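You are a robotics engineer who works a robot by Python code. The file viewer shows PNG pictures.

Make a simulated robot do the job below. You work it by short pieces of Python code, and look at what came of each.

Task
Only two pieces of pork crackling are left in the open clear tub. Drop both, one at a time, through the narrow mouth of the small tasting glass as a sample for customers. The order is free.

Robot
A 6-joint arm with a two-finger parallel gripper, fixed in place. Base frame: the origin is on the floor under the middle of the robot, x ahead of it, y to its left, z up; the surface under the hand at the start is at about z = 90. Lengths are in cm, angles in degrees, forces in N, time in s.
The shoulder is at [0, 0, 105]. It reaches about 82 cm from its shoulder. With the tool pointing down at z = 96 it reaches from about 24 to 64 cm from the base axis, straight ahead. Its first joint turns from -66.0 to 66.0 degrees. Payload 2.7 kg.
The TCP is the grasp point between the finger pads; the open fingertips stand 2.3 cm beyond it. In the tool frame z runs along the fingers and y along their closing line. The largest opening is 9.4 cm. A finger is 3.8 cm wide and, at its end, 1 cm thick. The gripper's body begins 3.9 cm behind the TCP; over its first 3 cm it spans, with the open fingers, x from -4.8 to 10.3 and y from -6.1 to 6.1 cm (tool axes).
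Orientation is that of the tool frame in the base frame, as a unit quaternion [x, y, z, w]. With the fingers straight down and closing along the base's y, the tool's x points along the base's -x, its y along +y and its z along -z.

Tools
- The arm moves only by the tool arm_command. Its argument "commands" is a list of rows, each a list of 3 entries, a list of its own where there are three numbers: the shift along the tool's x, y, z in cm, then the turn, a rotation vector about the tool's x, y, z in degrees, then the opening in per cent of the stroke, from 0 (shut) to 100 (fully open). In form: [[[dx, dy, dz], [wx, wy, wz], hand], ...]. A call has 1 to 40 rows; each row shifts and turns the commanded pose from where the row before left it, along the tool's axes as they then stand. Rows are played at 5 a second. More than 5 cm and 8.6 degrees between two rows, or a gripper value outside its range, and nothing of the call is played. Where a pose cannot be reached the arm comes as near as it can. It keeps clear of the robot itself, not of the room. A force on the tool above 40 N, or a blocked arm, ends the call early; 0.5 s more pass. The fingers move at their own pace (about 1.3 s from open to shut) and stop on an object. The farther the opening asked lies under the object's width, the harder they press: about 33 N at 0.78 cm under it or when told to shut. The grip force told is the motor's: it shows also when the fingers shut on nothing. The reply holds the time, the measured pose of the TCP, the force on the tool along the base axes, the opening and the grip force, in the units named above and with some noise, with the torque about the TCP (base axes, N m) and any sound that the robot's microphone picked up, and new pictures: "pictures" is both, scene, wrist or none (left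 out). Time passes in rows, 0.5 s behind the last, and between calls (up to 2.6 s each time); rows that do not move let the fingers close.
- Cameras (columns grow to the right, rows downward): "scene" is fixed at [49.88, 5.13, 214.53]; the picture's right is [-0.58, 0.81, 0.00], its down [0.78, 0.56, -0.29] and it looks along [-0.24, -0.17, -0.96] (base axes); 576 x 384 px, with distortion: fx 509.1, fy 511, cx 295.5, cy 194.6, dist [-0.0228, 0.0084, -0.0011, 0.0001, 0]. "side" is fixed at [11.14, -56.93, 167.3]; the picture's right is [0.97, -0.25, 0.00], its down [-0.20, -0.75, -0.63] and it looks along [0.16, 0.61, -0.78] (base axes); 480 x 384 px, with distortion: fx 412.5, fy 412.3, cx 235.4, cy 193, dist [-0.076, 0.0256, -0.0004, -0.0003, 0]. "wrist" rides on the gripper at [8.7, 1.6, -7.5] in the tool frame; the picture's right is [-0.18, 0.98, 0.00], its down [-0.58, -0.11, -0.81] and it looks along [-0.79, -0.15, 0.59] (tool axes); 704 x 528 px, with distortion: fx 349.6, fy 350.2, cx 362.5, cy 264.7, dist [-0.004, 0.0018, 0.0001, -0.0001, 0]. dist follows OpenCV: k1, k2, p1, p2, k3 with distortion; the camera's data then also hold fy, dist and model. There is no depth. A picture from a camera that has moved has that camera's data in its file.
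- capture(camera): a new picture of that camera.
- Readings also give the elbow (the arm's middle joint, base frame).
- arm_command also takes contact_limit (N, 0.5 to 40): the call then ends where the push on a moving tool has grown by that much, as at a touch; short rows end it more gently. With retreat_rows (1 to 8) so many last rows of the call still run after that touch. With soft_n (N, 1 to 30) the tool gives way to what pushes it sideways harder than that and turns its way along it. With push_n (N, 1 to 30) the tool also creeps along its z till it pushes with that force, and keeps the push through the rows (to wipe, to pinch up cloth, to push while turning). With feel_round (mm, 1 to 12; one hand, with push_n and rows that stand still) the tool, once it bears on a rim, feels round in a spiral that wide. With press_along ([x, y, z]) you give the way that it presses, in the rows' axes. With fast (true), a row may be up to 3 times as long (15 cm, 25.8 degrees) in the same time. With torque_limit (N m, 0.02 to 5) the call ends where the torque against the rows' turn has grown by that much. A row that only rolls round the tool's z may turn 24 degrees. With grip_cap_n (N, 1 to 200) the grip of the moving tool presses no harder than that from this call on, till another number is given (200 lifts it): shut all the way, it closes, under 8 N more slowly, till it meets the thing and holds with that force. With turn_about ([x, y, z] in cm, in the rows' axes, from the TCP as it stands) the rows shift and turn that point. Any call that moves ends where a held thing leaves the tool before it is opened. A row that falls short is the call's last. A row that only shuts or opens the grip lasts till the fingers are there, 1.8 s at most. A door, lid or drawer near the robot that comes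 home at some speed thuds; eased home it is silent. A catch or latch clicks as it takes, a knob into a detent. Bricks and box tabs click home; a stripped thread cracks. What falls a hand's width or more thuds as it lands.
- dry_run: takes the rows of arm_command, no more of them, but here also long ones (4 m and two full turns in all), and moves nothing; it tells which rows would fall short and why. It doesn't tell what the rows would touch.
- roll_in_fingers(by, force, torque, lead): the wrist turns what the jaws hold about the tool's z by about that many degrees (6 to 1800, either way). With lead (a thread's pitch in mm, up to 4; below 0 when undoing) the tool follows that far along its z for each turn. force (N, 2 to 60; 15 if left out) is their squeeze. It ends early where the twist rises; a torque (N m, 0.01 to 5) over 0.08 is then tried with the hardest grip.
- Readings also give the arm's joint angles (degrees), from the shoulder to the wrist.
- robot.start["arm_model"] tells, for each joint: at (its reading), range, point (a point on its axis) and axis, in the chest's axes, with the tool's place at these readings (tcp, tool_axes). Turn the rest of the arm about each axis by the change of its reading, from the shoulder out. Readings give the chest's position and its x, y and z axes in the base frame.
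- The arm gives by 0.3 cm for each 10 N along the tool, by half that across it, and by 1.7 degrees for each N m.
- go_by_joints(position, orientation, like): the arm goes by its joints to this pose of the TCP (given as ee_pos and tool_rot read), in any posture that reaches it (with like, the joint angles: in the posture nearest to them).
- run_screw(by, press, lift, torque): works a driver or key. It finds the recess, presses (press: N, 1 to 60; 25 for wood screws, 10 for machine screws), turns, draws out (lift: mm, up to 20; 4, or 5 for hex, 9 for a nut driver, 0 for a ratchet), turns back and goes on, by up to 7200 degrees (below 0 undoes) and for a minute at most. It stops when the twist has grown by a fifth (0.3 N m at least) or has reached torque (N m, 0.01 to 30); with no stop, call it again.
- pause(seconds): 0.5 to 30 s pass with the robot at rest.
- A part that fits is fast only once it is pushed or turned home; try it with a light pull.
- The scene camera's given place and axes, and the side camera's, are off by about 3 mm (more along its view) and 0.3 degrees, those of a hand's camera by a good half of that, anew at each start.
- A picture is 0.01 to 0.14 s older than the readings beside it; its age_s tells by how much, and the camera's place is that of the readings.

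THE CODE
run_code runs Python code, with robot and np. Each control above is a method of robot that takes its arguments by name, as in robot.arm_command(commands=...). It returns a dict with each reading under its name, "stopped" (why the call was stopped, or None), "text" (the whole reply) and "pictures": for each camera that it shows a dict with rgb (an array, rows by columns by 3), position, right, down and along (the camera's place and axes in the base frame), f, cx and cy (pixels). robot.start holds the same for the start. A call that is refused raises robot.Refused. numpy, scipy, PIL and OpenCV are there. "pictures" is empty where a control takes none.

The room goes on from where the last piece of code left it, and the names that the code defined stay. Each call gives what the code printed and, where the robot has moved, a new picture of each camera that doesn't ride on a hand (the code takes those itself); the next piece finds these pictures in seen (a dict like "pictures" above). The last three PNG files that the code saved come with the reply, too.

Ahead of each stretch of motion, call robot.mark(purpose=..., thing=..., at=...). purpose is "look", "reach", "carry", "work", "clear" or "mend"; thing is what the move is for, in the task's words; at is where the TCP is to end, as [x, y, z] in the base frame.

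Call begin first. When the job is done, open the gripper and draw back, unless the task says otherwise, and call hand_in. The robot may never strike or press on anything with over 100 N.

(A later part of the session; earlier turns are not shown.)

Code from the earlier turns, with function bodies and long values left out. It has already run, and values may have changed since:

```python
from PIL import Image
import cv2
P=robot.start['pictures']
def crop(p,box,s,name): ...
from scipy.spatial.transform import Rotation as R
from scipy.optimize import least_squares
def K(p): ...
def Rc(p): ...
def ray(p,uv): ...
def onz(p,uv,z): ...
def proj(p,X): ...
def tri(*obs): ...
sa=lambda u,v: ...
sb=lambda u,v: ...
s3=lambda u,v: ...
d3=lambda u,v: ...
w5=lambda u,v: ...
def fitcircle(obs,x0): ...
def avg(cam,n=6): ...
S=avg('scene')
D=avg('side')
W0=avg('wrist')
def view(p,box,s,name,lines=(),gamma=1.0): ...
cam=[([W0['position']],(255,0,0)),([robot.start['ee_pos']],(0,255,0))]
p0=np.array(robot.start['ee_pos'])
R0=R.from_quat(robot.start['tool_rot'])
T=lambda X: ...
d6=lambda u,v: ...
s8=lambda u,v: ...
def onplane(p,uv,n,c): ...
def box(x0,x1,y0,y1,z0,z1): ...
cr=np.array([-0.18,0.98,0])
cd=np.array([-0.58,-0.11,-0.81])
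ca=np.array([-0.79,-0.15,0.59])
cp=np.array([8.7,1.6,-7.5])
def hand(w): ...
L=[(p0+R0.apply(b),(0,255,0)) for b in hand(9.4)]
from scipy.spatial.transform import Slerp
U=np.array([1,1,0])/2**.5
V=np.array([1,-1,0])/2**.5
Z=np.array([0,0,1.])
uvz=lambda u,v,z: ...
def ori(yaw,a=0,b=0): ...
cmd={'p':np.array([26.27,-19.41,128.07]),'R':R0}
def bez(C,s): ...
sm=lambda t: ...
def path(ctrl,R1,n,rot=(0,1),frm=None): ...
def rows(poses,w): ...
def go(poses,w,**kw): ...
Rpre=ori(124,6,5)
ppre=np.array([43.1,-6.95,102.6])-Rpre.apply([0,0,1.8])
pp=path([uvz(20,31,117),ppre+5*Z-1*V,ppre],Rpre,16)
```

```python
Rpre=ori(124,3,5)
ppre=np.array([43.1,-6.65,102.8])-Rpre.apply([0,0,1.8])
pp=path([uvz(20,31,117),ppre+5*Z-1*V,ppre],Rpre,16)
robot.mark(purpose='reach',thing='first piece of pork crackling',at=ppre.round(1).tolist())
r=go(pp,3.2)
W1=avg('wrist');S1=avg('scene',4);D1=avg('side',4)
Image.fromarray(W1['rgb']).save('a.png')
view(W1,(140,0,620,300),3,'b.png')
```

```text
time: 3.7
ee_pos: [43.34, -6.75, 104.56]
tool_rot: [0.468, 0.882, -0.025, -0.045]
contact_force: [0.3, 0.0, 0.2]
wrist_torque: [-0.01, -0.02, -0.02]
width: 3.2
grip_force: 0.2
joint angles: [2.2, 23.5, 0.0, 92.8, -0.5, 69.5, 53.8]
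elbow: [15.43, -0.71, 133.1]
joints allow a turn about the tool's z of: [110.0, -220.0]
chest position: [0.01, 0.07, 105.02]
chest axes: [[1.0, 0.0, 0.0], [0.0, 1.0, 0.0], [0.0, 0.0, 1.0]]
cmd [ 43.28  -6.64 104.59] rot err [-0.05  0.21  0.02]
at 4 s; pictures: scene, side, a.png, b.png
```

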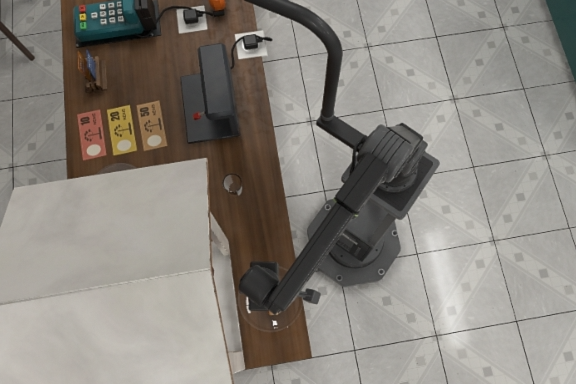

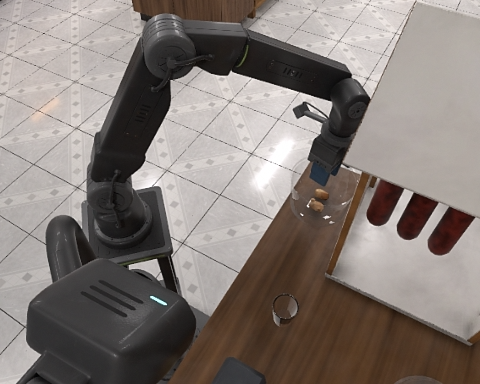

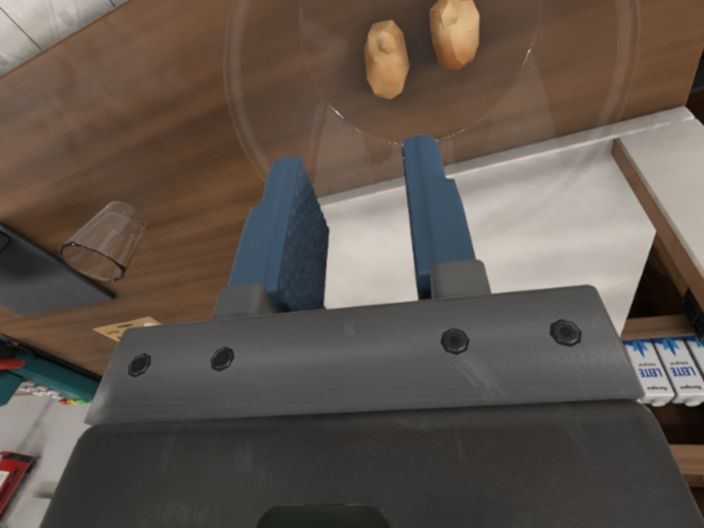

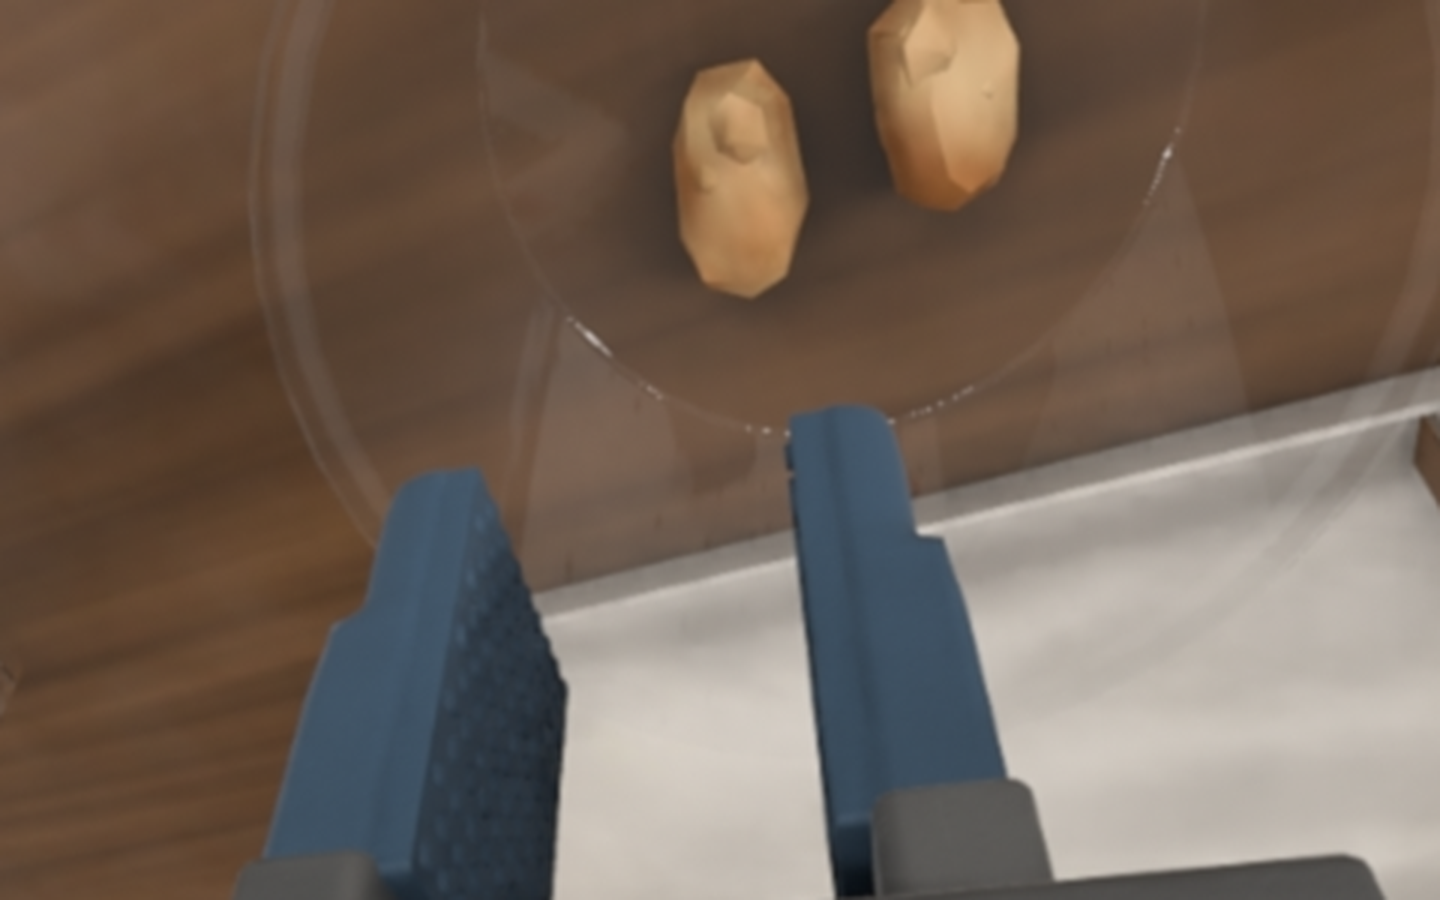

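```python
view(W1,(50,190,160,295),9,'a.png',gamma=0.8)
view(W1,(504,0,704,260),4,'b.png',gamma=0.8)
view(D,(285,165,365,235),12,'c.png',gamma=0.8)
print({a:b for a,b in W1.items() if a!='rgb'})
```

```text
{'position': array([ 40.59,   1.44, 112.35]), 'right': array([ 0.9125,  0.3976, -0.096 ]), 'down': array([ 0.3168, -0.5386,  0.7807]), 'along': array([ 0.2587, -0.7428, -0.6176]), 'f': 349.6, 'cx': 362.5, 'cy': 264.7, 'fy': 350.2, 'dist': array([-0.004 ,  0.0018,  0.0001, -0.0001,  0.    ]), 'model': 'radial', 'age_s': 0.045}
at 4 s; pictures: a.png, b.png, c.png
```

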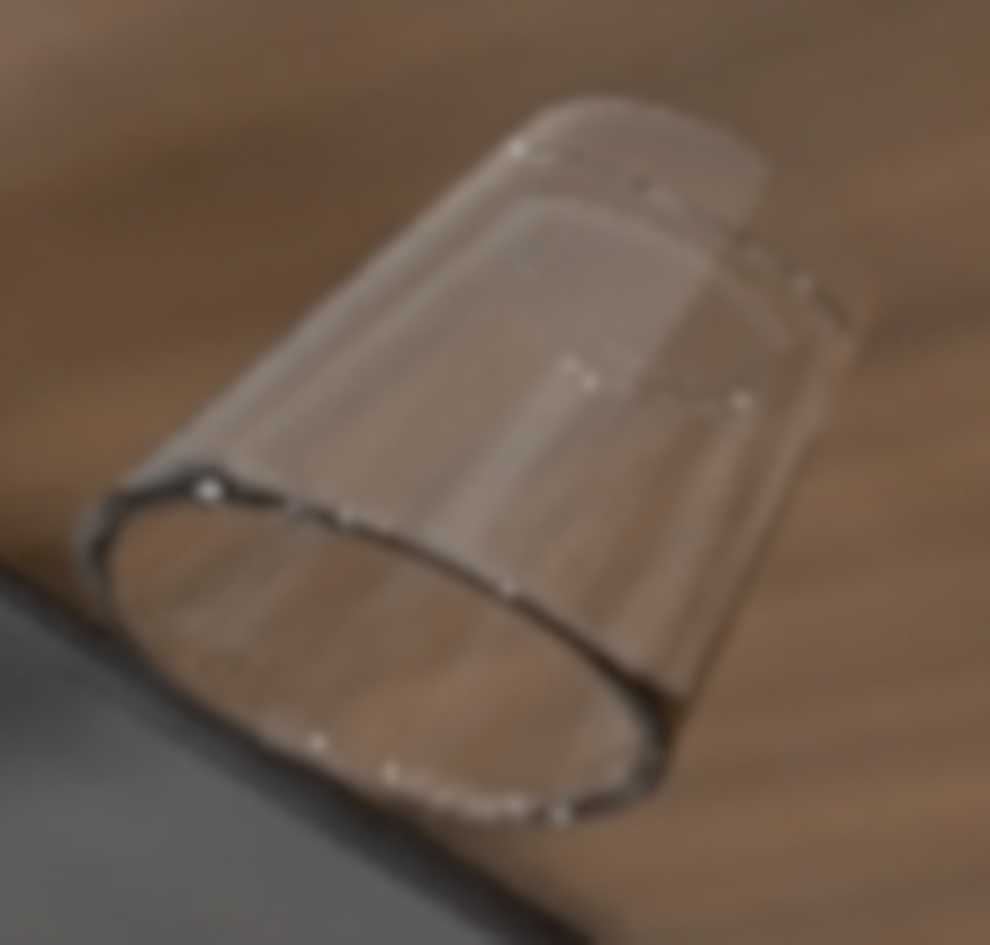

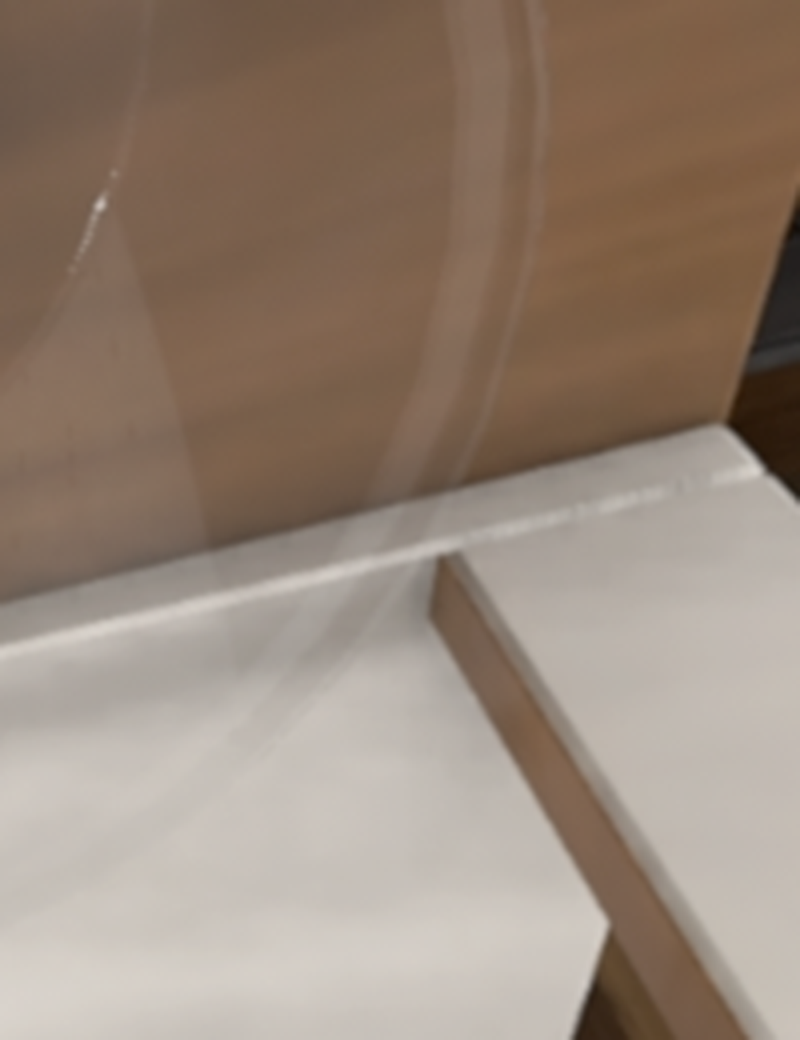

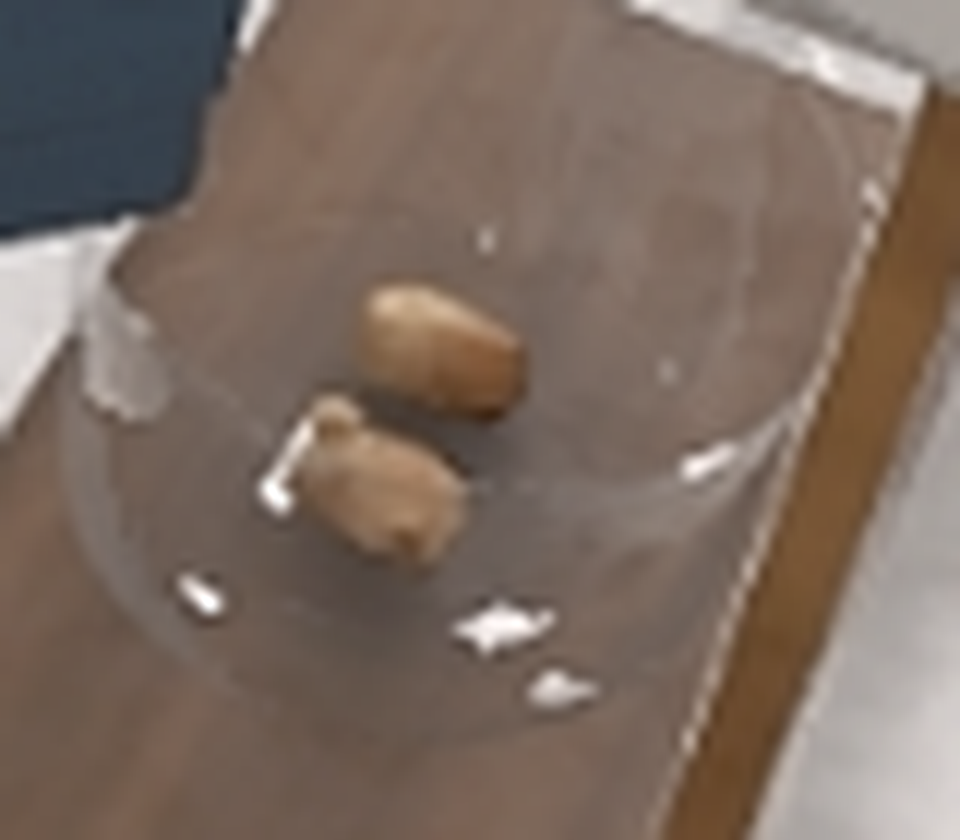

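```python
def cv(x0,y0,s): return lambda u,v:(x0+(u+.5)/s-.5,y0+(v+.5)/s-.5)
s22=cv(255,280,22);d12=cv(285,165,12);w13=cv(140,0,3);w19=cv(50,190,9);w14=cv(504,0,4);s20=cv(215,165,20);d16=cv(262,285,16);w012=cv(220,0,12)
def adj(p,e):
    q=dict(p);M=Rc(p);q['position']=np.array(p['position'])+M.T@e[:3]
    M2=R.from_rotvec(e[3:],degrees=True).as_matrix()@M
    q['right'],q['down'],q['along']=M2;return q
# nominal wrist camera in the tool frame
p1=np.array(r['ee_pos']);R1=R.from_quat(r['tool_rot']);r1=r
WT=dict(W1);WT['position']=(R0.inv().apply(P['wrist']['position']-p0))
for k in('right','down','along'):WT[k]=R0.inv().apply(P['wrist'][k])
print(WT['position'],R1.inv().apply(W1['position']-p1))
pts={'A':[('S',s22(350,310),.5),('D',d12(385,495),.7),('W0',w5(338,365),.8),('W1',w13(740,180),1.5)],
'B':[('S',s22(432,668),.5),('D',d12(443,352),.7),('W0',w5(434,435),.8),('W1',w13(943,90),3)],
'tc':[('S',sa(608,1037),.6),('D',sb(370,85),.6),('W0',w5(908,440),.6)],
'roof':[('S',sa(84,40),.8),('D',sb(513,112),.8)],'ridge':[('S',s3(632,508),.8),('D',d3(527,6),.8)],
'cb':[('W1',w14(724,421),1.5),('S',s3(737,805),.8)]}
circ={'rim':[('S',sa(*q),.7) for q in [(400,579),(243,745),(410,907),(563,745),(290,628),(290,862),(510,620),(520,855)]]+[('W0',w5(*q),1) for q in [(515,252),(700,275),(785,420),(765,540),(150,520),(130,610),(155,715),(260,795),(400,280)]]
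 +[('W1',w13(*q),2) for q in [(290,20),(265,150),(272,290),(315,420),(370,515)]]+[('W1',w14(*q),2) for q in [(520,30),(522,200),(470,400),(380,580),(250,740)]],
'floor':[('W1',w13(*q),1) for q in [(483,30),(490,160),(570,320),(605,353),(655,392),(765,431),(930,408),(970,389),(1147,200),(1177,130),(1203,20)]]+[('W0',w5(*q),1) for q in [(262,583),(302,587),(205,567)]]+[('D',d12(*q),1) for q in [(487,240),(668,372)]],
'glass':[('S',s20(*q),.4) for q in [(340,180),(160,370),(522,350),(325,530),(215,225),(475,225)]]+[('D',d16(*q),.4) for q in [(365,152),(187,330),(582,360),(378,535),(240,200),(490,183),(215,457),(530,485)]]
 +[('W1',w19(*q),.7) for q in [(210,487),(345,518),(510,590),(620,675),(660,750),(560,815),(392,772),(318,742),(150,645),(95,560)]]+[('W0',w012(*q),.5) for q in [(160,20),(240,175),(360,280),(510,322),(625,292),(710,190),(752,50)]]}
fing=[((1.8,-4.7,2.3),(213,171)),((1.8,4.7,2.3),(507,122)),((1.8,-1.6,2.3),w13(480,467)),((1.8,1.6,2.3),w13(790,415))]
x0=np.r_[np.zeros(18),[43.06,-6.9,92.4],[45.5,-4,92.2],[49.1,9.2,90.4],[32.7,-26.6,130.1],[48,-11.2,141.5],[60,-2,90],[44.1,-5.7,99.3,7.2],[44.1,-5.7,91,5.8],[27.5,-30,97.2,2.3]]
def cams(x): return {'S':adj(S,x[:6]),'D':adj(D,x[6:12]),'W0':adj(W0,x[12:18]),'W1':adj(W1,x[12:18]),'WT':adj(WT,x[12:18])}
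def cres(p,uv,c):
    th=np.linspace(0,2*np.pi,361)
    X=np.c_[c[0]+c[3]*np.cos(th),c[1]+c[3]*np.sin(th),np.full_like(th,c[2])]
    q=proj(p,X);m=(q[1:]+q[:-1])/2;i=np.argmin(np.linalg.norm(m-uv,axis=1));t=q[i+1]-q[i];t/=np.linalg.norm(t);d=np.array(uv)-q[i]
    return t[0]*d[1]-t[1]*d[0]
def res(x):
    C=cams(x);o=list(x[:18]/np.array([.3,.3,.5,.3,.3,.3]*2+[.17,.17,.25,.17,.17,.17]));i=18
    for k,ob in pts.items():
        for c,uv,s in ob:o+=list((proj(C[c],x[i:i+3])[0]-uv)/s)
        i+=3
    o+=list((x[i:i+2]-x[i+4:i+6])/.03)
    for k,ob in circ.items():
        for c,uv,s in ob:o.append(cres(C[c],uv,x[i:i+4])/s)
        i+=4
    for X,uv in fing:o+=list((proj(C['WT'],X)[0]-uv)/np.array([1.5,3]))
    return np.array(o)
f=least_squares(res,x0,loss='soft_l1');x=f.x
sd=np.sqrt(np.diag(np.linalg.inv(f.jac.T@f.jac)))
np.set_printoptions(suppress=True,linewidth=160)
print(x[:18].reshape(3,6).round(2));i=18
for k in pts:print(k,x[i:i+3].round(2),sd[i:i+3].round(2));i+=3
for k in circ:print(k,x[i:i+4].round(2),sd[i:i+4].round(2));i+=4
print(f.fun.round(1))
C=cams(x);xfit=x.copy()
```

```text
[ 8.54287797  1.43797424 -7.52712203] [ 8.75242606  1.65378752 -7.48216045]
[[ 0.02  0.08  0.17  0.35 -0.12  0.11]
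 [-0.05  0.09 -0.24  0.06  0.07  0.04]
 [ 0.15 -0.18  0.41  0.1  -0.21 -0.15]]
A [43.48 -6.33 91.33] [0.08 0.09 0.23]
B [45.97 -3.52 91.29] [0.11 0.09 0.25]
tc [49.56  9.89 89.59] [0.14 0.14 0.29]
roof [ 32.96 -26.21 129.46] [0.14 0.16 0.23]
ridge [ 48.28 -10.8  141.22] [0.15 0.16 0.26]
cb [60.47 -1.3  90.24] [0.25 0.09 0.34]
rim [44.59 -5.25 98.91  7.26] [0.04 0.06 0.11 0.04]
floor [44.58 -5.25 90.12  6.35] [0.04 0.07 0.25 0.08]
glass [ 27.66 -29.58  95.75   2.33] [0.08 0.08 0.1  0.02]
[ 0.1  0.3  0.3  1.2 -0.4  0.4 -0.2  0.3 -0.5  0.2  0.2  0.1  0.9 -1.1  1.6  0.6 -1.3 -0.9  0.4  0.5 -0.9 -0.8 -1.  -0.2  0.1  0.3 -0.3 -0.5 -0.1  0.2  0.1
  0.2  0.5 -0.3  0.4 -0.1  0.3 -0.1 -0.1 -0.  -0.3  0.1 -0.2 -0.1  0.1 -0.   0.1  0.   0.1 -0.2 -0.5 -0.4  0.3  0.2 -0.5 -0.8 -0.1 -0.5 -0.7 -0.2 -0.6 -0.
 -0.4  0.3 -1.4 -1.   0.4  0.1 -0.1 -0.6  0.6 -0.1  0.4  0.5 -0.1 -0.3  0.2  0.7  0.3  0.3  0.5 -0.5  0.8  0.3 -0.4  0.3  0.6 -0.1 -0.2 -0.8 -0.4  0.8 -0.3
 -0.   0.1  0.3 -0.4 -0.2 -1.  -1.4 -1.5  0.4 -0.   0.2 -1.2 -0.7 -0.  -0.   0.8  1.4 -0.1  0.9 -0.1 -0.1 -0.1  0.3  1.3 -0.7 -0.9  0.4  0.2 -0.6  0.3  0.5
  0.2  0.1 -1.1  0.6 -0.4 -0.8  0.  -0.1  1.4 -0.3 -0.8  0.1]
at 4 s; pictures: none, as the robot has not moved
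```

```python
L=[(p0+R0.apply(b),(0,255,0)) for b in hand(9.4)]
view(C['S'],(210,70,330,200),8,'a.png',L,0.6)
view(C['D'],(170,60,340,200),6,'b.png',L,0.6)
ims=[]
for p,b in[(W0,(170,155,240,225)),(W0,(485,105,555,175)),(W1,(250,145,320,215)),(W1,(390,125,460,195))]:
    view(p,b,8,'t.png',gamma=.7);ims.append(np.array(Image.open('t.png')))
import os;os.remove('t.png')
Image.fromarray(np.vstack([np.hstack(ims[:2]),np.hstack(ims[2:])])).save('c.png')
```

```text
at 4 s; pictures: a.png, b.png, c.png
```

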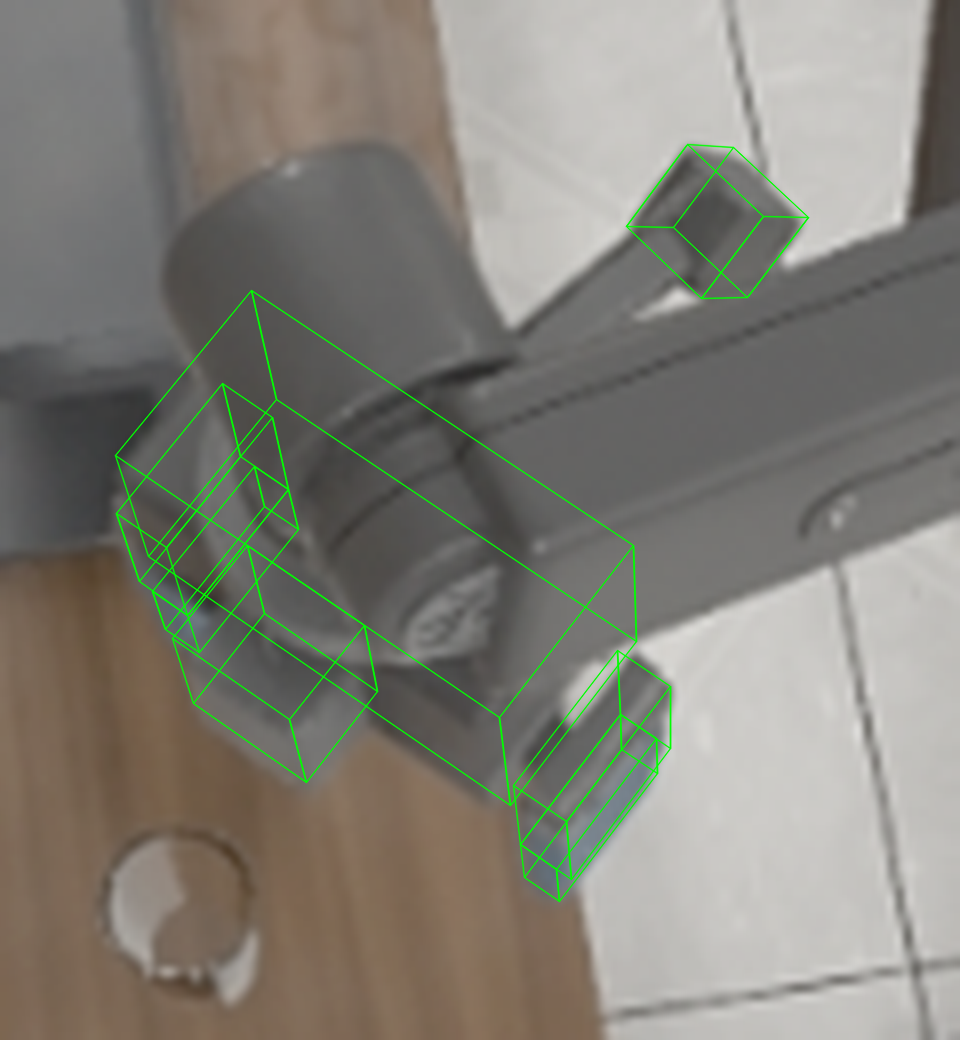

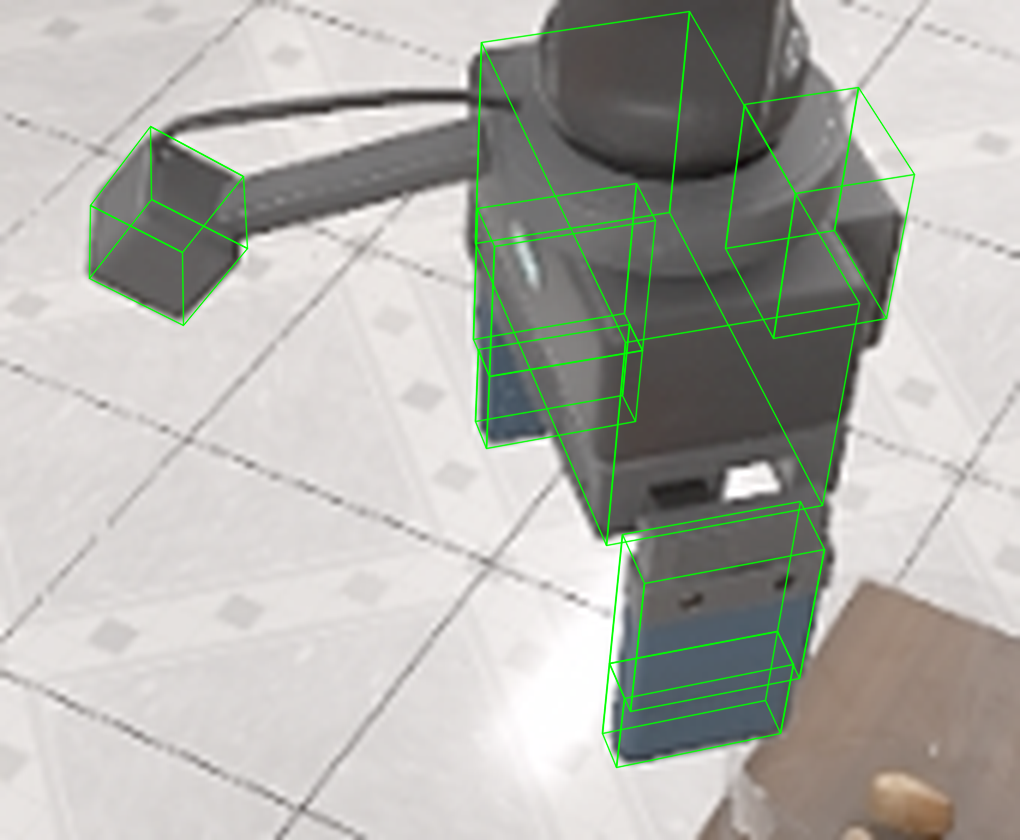

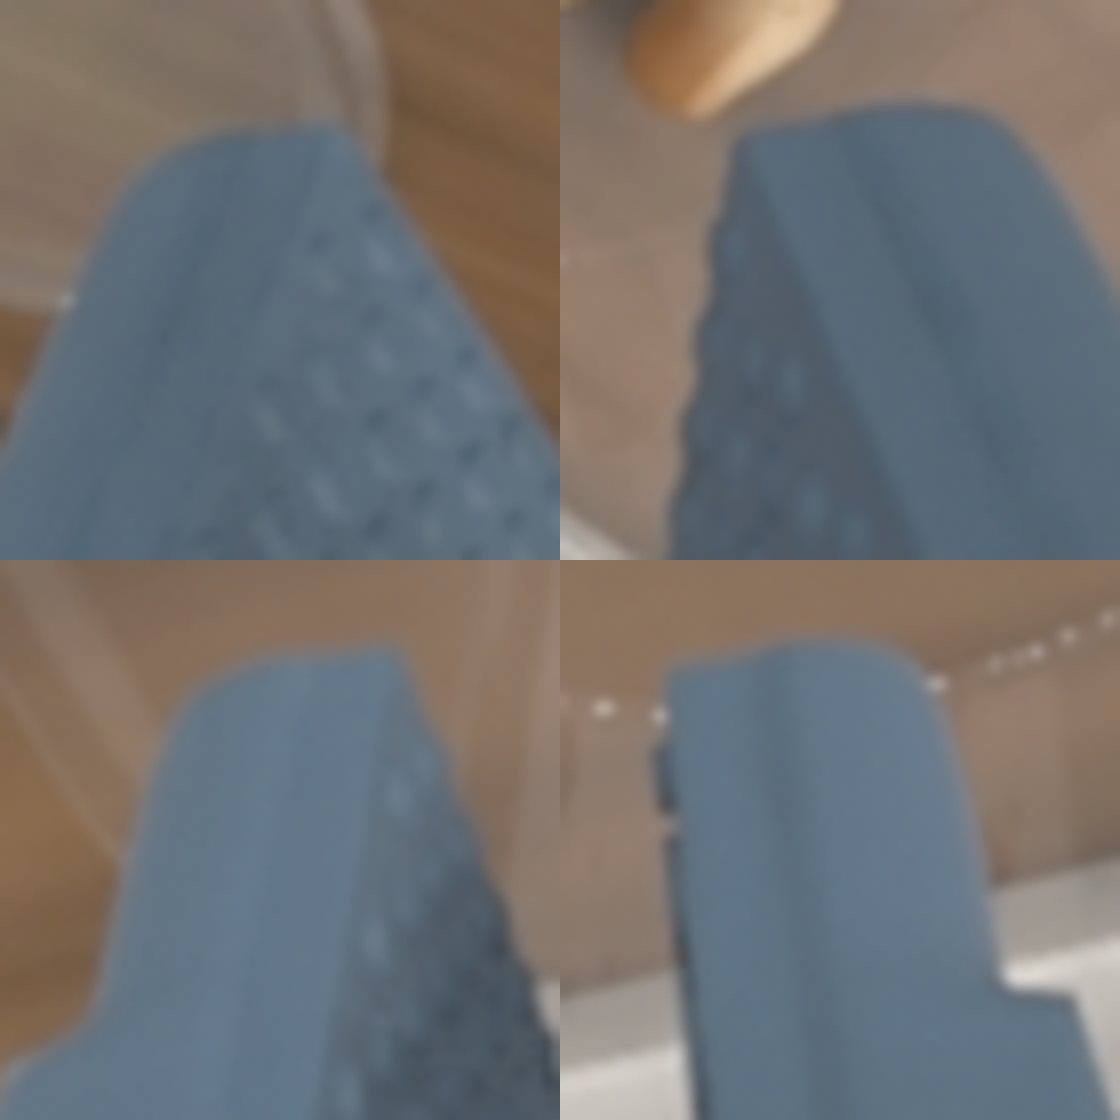

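```python
oA=np.array([onz(C['W1'],w13(*q),91.35) for q in [(757,58),(700,70),(673,150),(680,235),(705,285),(750,298),(785,277),(808,203),(790,100)]])
oB=np.array([onz(C['W1'],w13(*q),91.3) for q in [(893,0),(867,32),(875,120),(897,192),(950,211),(997,177),(1018,130),(1019,42),(999,0)]])
sA=np.array([onz(C['S'],s22(*q),91.35) for q in [(178,300),(215,235),(300,188),(400,200),(495,235),(525,335),(500,385),(430,422),(290,428),(220,375)]])
sB=np.array([onz(C['S'],s22(*q),91.3) for q in [(268,650),(310,585),(400,560),(500,548),(598,650),(570,715),(490,778),(340,778),(285,720)]])
for yaw in(115,120,125,130,135):
    ex=np.array([np.cos(np.radians(yaw)),np.sin(np.radians(yaw)),0]);ey=np.cross(ex,Z)
    print(yaw,*[f"{n}: y {(o@ey).min():.2f}..{(o@ey).max():.2f} x {(o@ex).min():.2f}..{(o@ex).max():.2f} |" for n,o in(('A',oA),('B',oB),('sA',sA),('sB',sB))])
tubc=np.array([44.58,-5.25])
def dense(b): return np.vstack([np.linspace(a,c,25) for a,c in zip(b[:-1],b[1:])])
def hand2(w):
    h=hand(w);h[0]=box(-2.45,2.4,-4.95,4.95,-3.9,-9.4);h[1]=box(-4.8,-2.3,-1.7,1.7,-4.7,-9.2);return h
def clear(p,Rq,w):
    H=hand2(w);X=p+Rq.apply(np.vstack([dense(b) for i,b in enumerate(H) if i!=2]))
    X=X[X[:,2]<99.2];rr=np.linalg.norm(X[:,:2]-tubc,axis=1)
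    c=(6.35+(X[:,2]-90.1)*(7.15-6.35)/8.8-rr).min() if len(X) else 9
    return round(c,2),round((p+Rq.apply(H[2]))[:,2].min(),2),round((p+Rq.apply(H[3]))[:,2].min(),2),round((p+Rq.apply(H[4]))[:,2].min(),2)
cA=np.array([43.48,-6.33,91.33]);cB=np.array([45.97,-3.52,91.3])
for a in(0,3):
  for b in(5,7,9):
    Rq=ori(122,a,b);print('A',a,b,clear(cA-Rq.apply([0,0,1.8]),Rq,3.0))
for b in(-8,-10,-12,-14):
    Rq=ori(132,0,b);print('B',b,clear(cB-Rq.apply([0,0,1.8]),Rq,3.6))
print(oA.round(2),oB.round(2))
```

```text
115 A: y 35.50..37.97 x -26.24..-22.19 | B: y 38.73..41.48 x -24.58..-21.40 | sA: y 35.43..38.03 x -26.03..-22.26 | sB: y 38.86..41.55 x -24.33..-20.84 |
120 A: y 33.28..35.70 x -29.37..-25.33 | B: y 36.68..39.30 x -28.03..-24.73 | sA: y 33.19..35.75 x -29.15..-25.36 | sB: y 36.79..39.36 x -27.76..-24.23 |
125 A: y 30.71..33.15 x -32.26..-28.27 | B: y 34.35..36.81 x -31.25..-27.86 | sA: y 30.63..33.19 x -32.04..-28.27 | sB: y 34.43..36.87 x -30.98..-27.42 |
130 A: y 27.90..30.35 x -34.92..-30.92 | B: y 31.71..34.11 x -34.25..-30.79 | sA: y 27.83..30.43 x -34.70..-30.97 | sB: y 31.82..34.22 x -33.95..-30.41 |
135 A: y 24.88..27.47 x -37.31..-33.33 | B: y 28.76..31.20 x -36.98..-33.48 | sA: y 24.82..27.52 x -37.08..-33.43 | sB: y 28.91..31.33 x -36.68..-33.17 |
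A 0 5 (np.float64(0.46), np.float64(99.48), np.float64(90.61), np.float64(90.96))
A 0 7 (np.float64(0.67), np.float64(99.35), np.float64(90.53), np.float64(91.02))
A 0 9 (np.float64(0.88), np.float64(99.21), np.float64(90.45), np.float64(91.07))
A 3 5 (np.float64(0.31), np.float64(99.95), np.float64(90.52), np.float64(90.86))
A 3 7 (np.float64(0.51), np.float64(99.82), np.float64(90.43), np.float64(90.92))
A 3 9 (np.float64(0.71), np.float64(99.68), np.float64(90.35), np.float64(90.97))
B -8 (np.float64(0.16), np.float64(99.73), np.float64(91.06), np.float64(90.42))
B -10 (np.float64(0.38), np.float64(99.71), np.float64(91.12), np.float64(90.32))
B -12 (np.float64(0.6), np.float64(99.67), np.float64(91.19), np.float64(90.23))
B -14 (np.float64(0.82), np.float64(99.63), np.float64(91.25), np.float64(90.14))
[[42.86 -4.5  91.35]
 [42.07 -5.06 91.35]
 [42.15 -6.39 91.35]
 [42.86 -7.67 91.35]
 [43.69 -8.32 91.35]
 [44.6  -8.16 91.35]
 [45.02 -7.49 91.35]
 [44.75 -6.12 91.35]
 [43.66 -4.8  91.35]] [[44.47 -2.88 91.3 ]
 [44.33 -3.42 91.3 ]
 [45.13 -4.46 91.3 ]
 [46.12 -5.28 91.3 ]
 [47.16 -5.13 91.3 ]
 [47.56 -4.3  91.3 ]
 [47.42 -3.54 91.3 ]
 [46.62 -2.5  91.3 ]
 [45.98 -2.17 91.3 ]]
at 4 s; pictures: none, as the robot has not moved
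```

```python
RA=ori(127,1,7)
ex=np.array([np.cos(np.radians(127)),np.sin(np.radians(127)),0]);ey=np.cross(ex,Z)
gA=ex*(((oA@ex).min()+(oA@ex).max())/2+0.2)+ey*((oA@ey).max()+0.15-1.45)+Z*91.33
pA=gA-RA.apply([0,0,1.8]);print(gA,pA,clear(pA,RA,2.9))
pA1=pA-RA.apply([0,0,3.0]);print(pA1,clear(pA1,RA,2.9))
pp=path([pA1-RA.apply([0,0,3.0]),pA1],RA,8,rot=(0,.8))
print([clear(q,Rq,3.2)[0] for q,Rq in pp])
robot.mark(purpose='reach',thing='first piece of pork crackling',at=pA.round(1).tolist())
r=go(pp,2.88,grip_cap_n=8)
W2=avg('wrist');r2=r
p2=np.array(r['ee_pos']);R2=R.from_quat(r['tool_rot'])
Wc=adj(W2,xfit[12:18])
L=[(pA+RA.apply(b),(0,255,0)) for b in hand(2.9)[3:5]]+[(oA,(255,0,0)),(oB,(255,0,0))]
view(Wc,(240,30,560,270),4,'a.png',L)
view(Wc,(240,30,560,270),4,'b.png')
Image.fromarray(W2['rgb']).save('c.png')
```

```text
[43.31665984 -6.37374503 91.33      ] [43.51061707 -6.26662958 93.11631097] (np.float64(0.54), np.float64(99.51), np.float64(90.5), np.float64(90.98))
[43.83387913 -6.08810383 96.09349591] (np.float64(2.37), np.float64(102.48), np.float64(93.48), np.float64(93.95))
[9, 9, 9, np.float64(2.55), np.float64(2.52), np.float64(2.42), np.float64(2.3), np.float64(2.24)]
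time: 5.8
ee_pos: [43.83, -6.19, 96.27]
tool_rot: [0.443, 0.894, -0.05, -0.034]
contact_force: [0.2, 0.1, 0.8]
wrist_torque: [0.01, -0.01, 0.01]
width: 2.89
grip_force: 0.0
joint angles: [0.4, 31.0, 0.0, 98.0, -4.1, 57.2, 54.6]
elbow: [18.78, -0.31, 130.84]
joints allow a turn about the tool's z of: [110.0, -220.0]
chest position: [0.01, 0.07, 105.02]
chest axes: [[1.0, 0.0, 0.0], [0.0, 1.0, 0.0], [0.0, 0.0, 1.0]]
cmd [43.83 -6.09 96.09] rot err [-0.12 -0.08 -0.22]
at 6 s; pictures: scene, side, a.png, b.png, c.png
```

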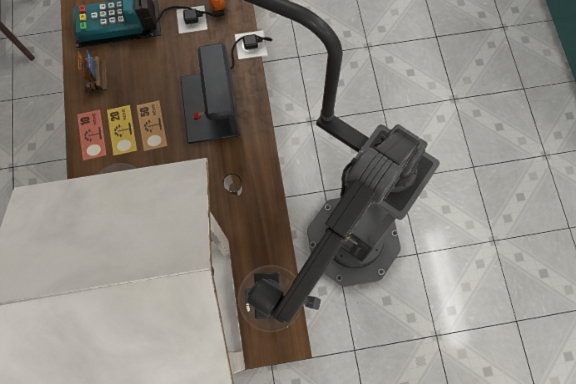

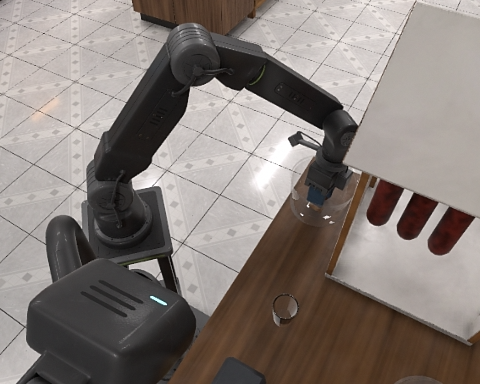

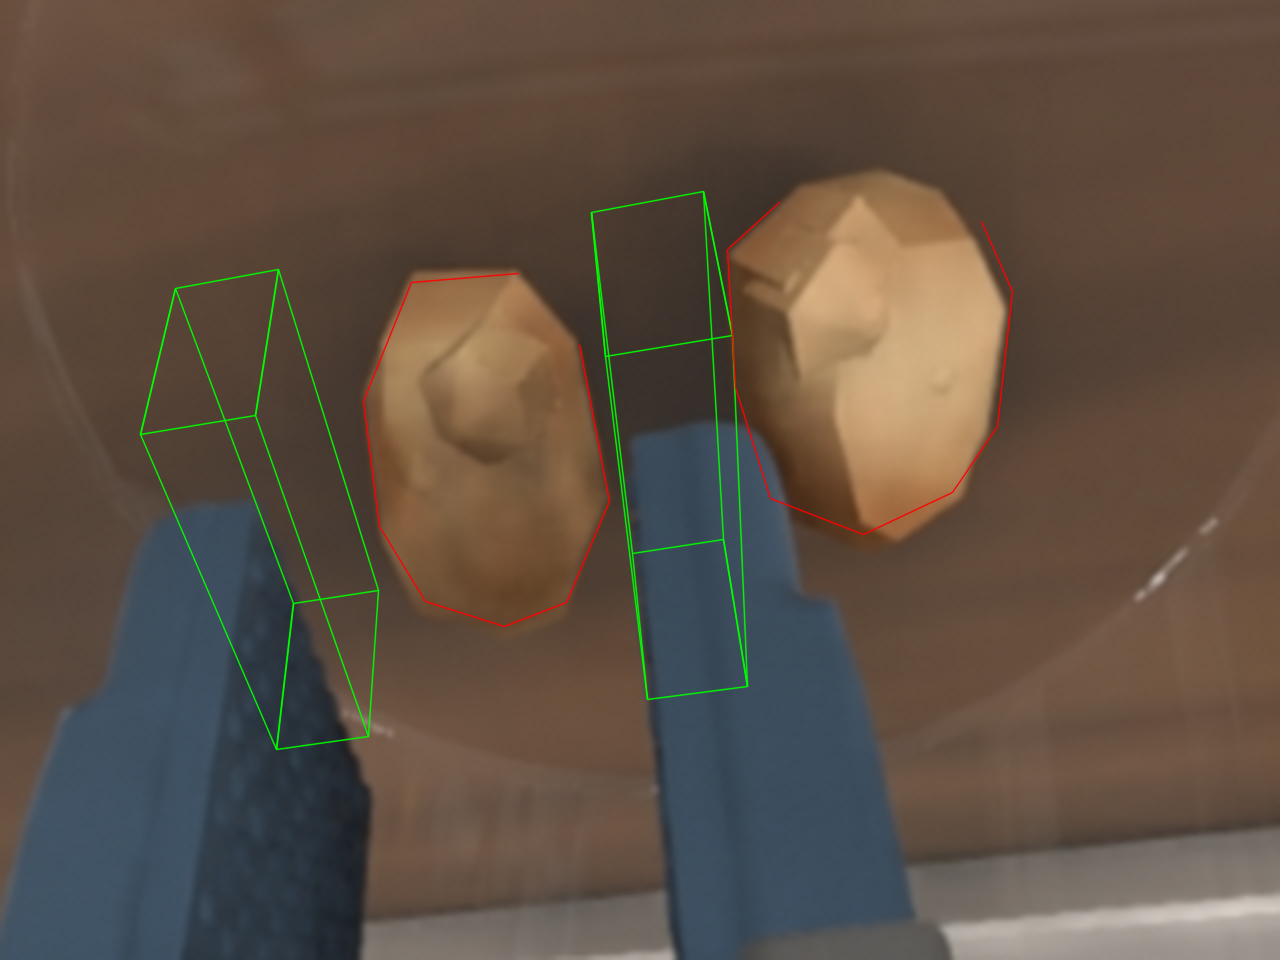

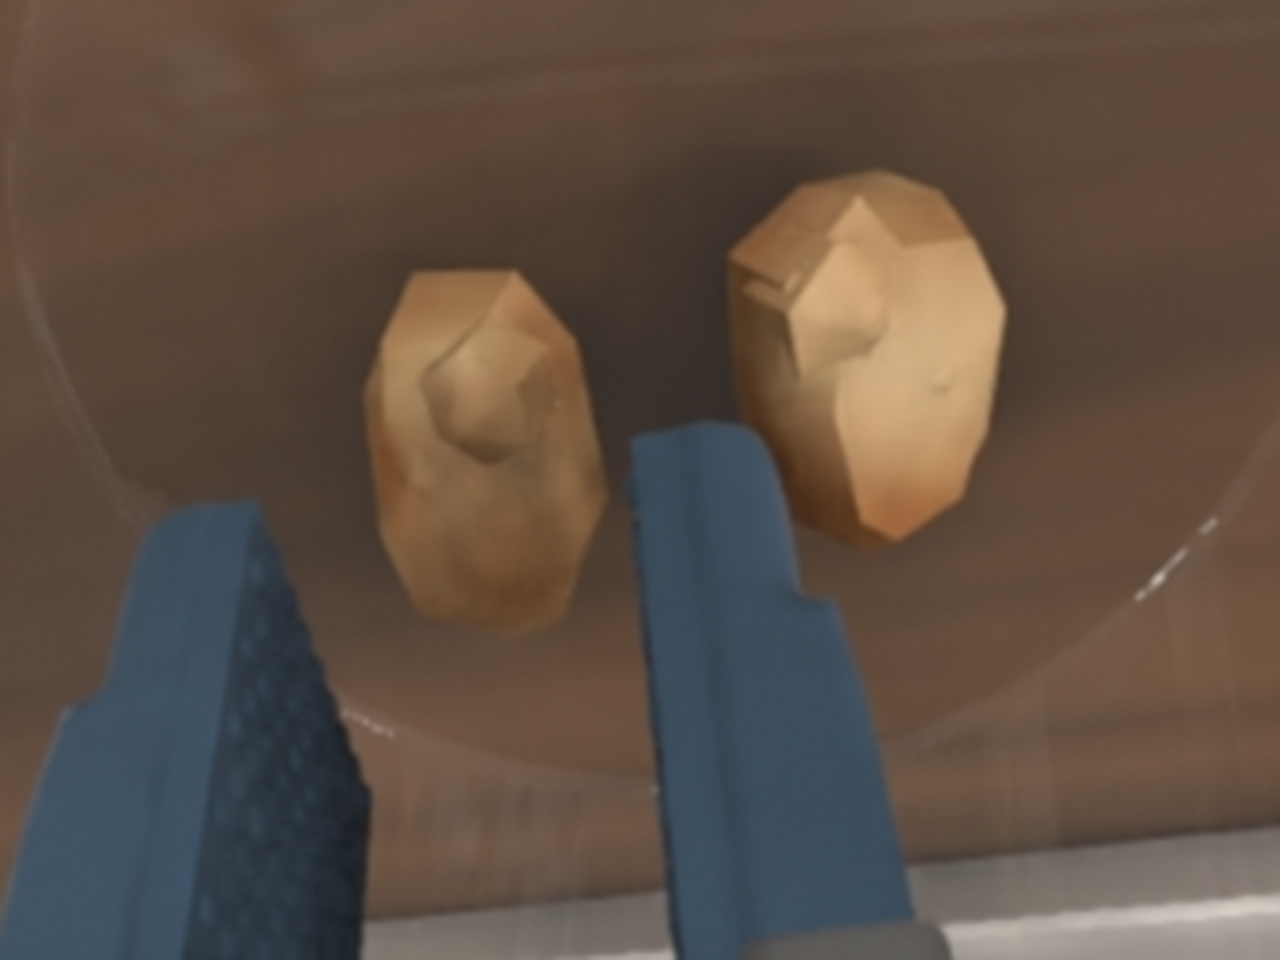

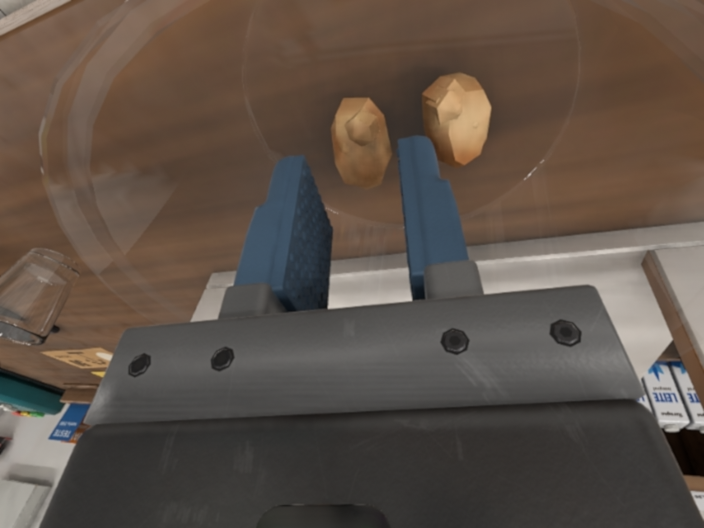

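```python
w24=cv(240,30,4)
for n,a,b in[('A top',(757,58),(516,270)),('A tl',(700,70),(414,272)),('A left',(673,150),(363,400)),('A left2',(680,235),(381,535)),('A right',(808,203),(608,495)),('A end',(750,298),(510,637)),('A bump',(742,162),(492,463)),('B left',(867,32),(728,258)),('B right',(1019,42),(1006,308)),('B r2',(1018,130),(990,430)),('B end',(950,211),(865,550)),('B pimple',(988,90),(942,380)),('B ridge',(934,115),(836,410)),('B v',(912,82),(800,378))]:
    print(n,tri((C['W1'],w13(*a)),(Wc,w24(*b))))
fl=[(C['W1'],uv) for c,uv,s in circ['floor'] if c=='W1']+[(Wc,w24(*q)) for q in [(30,10),(13,170),(25,290),(345,712),(388,733),(655,791),(1140,597),(1214,522)]]+[(Wc,(579,60))]
ff=least_squares(lambda c:[cres(p,uv,c) for p,uv in fl],[44.5,-5.2,90.1,6.3]);print(ff.x.round(2),ff.fun.round(1))
th=np.linspace(0,2*np.pi,200)
cir=lambda x,y,z,r:np.c_[x+r*np.cos(th),y+r*np.sin(th),np.full_like(th,z)]
view(Wc,(0,230,110,360),8,'a.png',[(cir(27.66,-29.58,95.75,2.33),(0,255,0)),(cir(27.66,-29.58,90,1.85),(255,0,0))],gamma=.8)
print(W2['position'],R2.inv().apply(W2['position']-p2), W2['position']-RA.apply([8.7,1.6,-7.5]))
```

```text
A top (array([42.86, -4.52, 91.27]), [0.01, 0.01])
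A tl (array([42.09, -5.18, 90.96]), [0.0, 0.0])
A left (array([42.15, -6.4 , 91.33]), [0.0, 0.0])
A left2 (array([42.86, -7.55, 91.61]), [0.02, 0.02])
A right (array([44.79, -6.2 , 91.14]), [0.01, 0.01])
A end (array([44.58, -7.98, 91.7 ]), [0.05, 0.05])
A bump (array([43.27, -5.65, 92.39]), [0.05, 0.05])
B left (array([44.28, -3.35, 91.6 ]), [0.01, 0.01])
B right (array([46.45, -2.42, 91.82]), [0.03, 0.03])
B r2 (array([47.37, -3.54, 91.4 ]), [0.03, 0.03])
B end (array([46.99, -4.95, 91.87]), [0.01, 0.01])
B pimple (array([46.4 , -3.14, 91.93]), [0.02, 0.02])
B ridge (array([45.8 , -3.8 , 91.99]), [0.03, 0.03])
B v (array([45.06, -3.38, 92.69]), [0.02, 0.02])
[44.55 -5.26 90.28  6.28] [-0.2  0.8 -0.1 -0.8 -0.1  0.2 -0.3 -0.3 -0.2  0.4  2.1 -0.5 -0.1  0.6  0.3  0.3  0.2 -0.8  0.1 -0.9]
[ 40.77   2.01 103.7 ] [ 8.50206049  1.63343936 -7.54024822] [43.93059399 -6.34182958 96.30016295]
at 6 s; pictures: a.png
```

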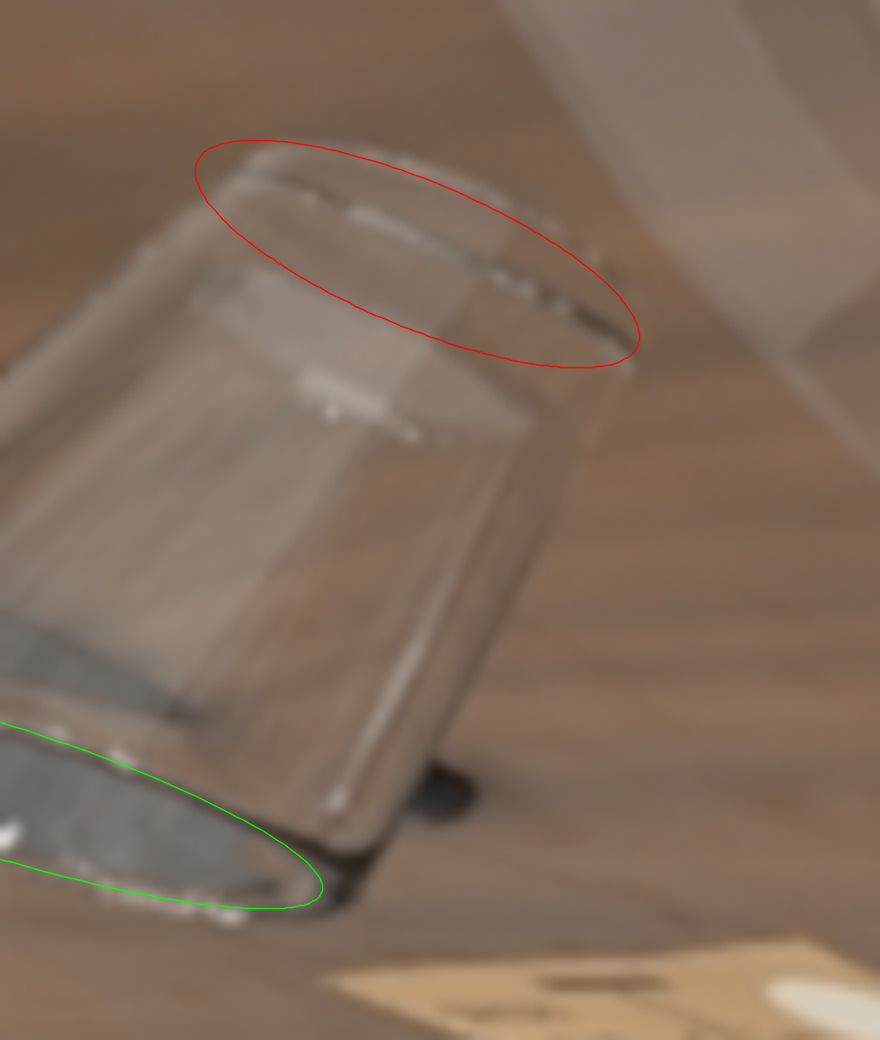

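```python
pAg=pA+RA.apply([0,0.03,0.22])
robot.mark(purpose='reach',thing='first piece of pork crackling',at=pAg.round(1).tolist())
r=go(path([pAg],RA,7),2.88,contact_limit=3)
if not r['stopped']:
    r=go([(cmd['p'],cmd['R'])],0,grip_cap_n=8)
W3=avg('wrist',3)
view(W3,(240,60,560,300),4,'a.png',gamma=.8)
```

```text
time: 7.7
ee_pos: [43.42, -6.26, 93.06]
tool_rot: [0.443, 0.894, -0.051, -0.034]
contact_force: [-0.3, -0.9, 1.3]
wrist_torque: [0.01, -0.04, -0.01]
width: 2.89
grip_force: 0.1
joint angles: [0.5, 33.7, 0.0, 100.5, -4.4, 51.9, 55.1]
elbow: [20.11, -0.12, 130.1]
joints allow a turn about the tool's z of: [110.0, -220.0]
chest position: [0.01, 0.07, 105.02]
chest axes: [[1.0, 0.0, 0.0], [0.0, 1.0, 0.0], [0.0, 0.0, 1.0]]
cmd [43.51 -6.26 92.89] rot err [-0.02 -0.13 -0.21]
time: 8.7
ee_pos: [43.42, -6.24, 93.02]
tool_rot: [0.443, 0.895, -0.049, -0.033]
contact_force: [-0.6, -0.7, 0.2]
mean force: [-0.46, 0.02, 0.7]
wrist_torque: [-0.01, 0.01, 0.03]
width: 2.28
grip_force: 6.8
joint angles: [0.5, 33.6, 0.0, 100.6, -4.4, 51.7, 55.1]
elbow: [20.11, -0.12, 130.1]
joints allow a turn about the tool's z of: [110.0, -220.0]
chest position: [0.01, 0.07, 105.02]
chest axes: [[1.0, 0.0, 0.0], [0.0, 1.0, 0.0], [0.0, 0.0, 1.0]]
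cmd [43.51 -6.26 92.89] rot err [-0.28 -0.14 -0.26]
at 9 s; pictures: scene, side, a.png
```

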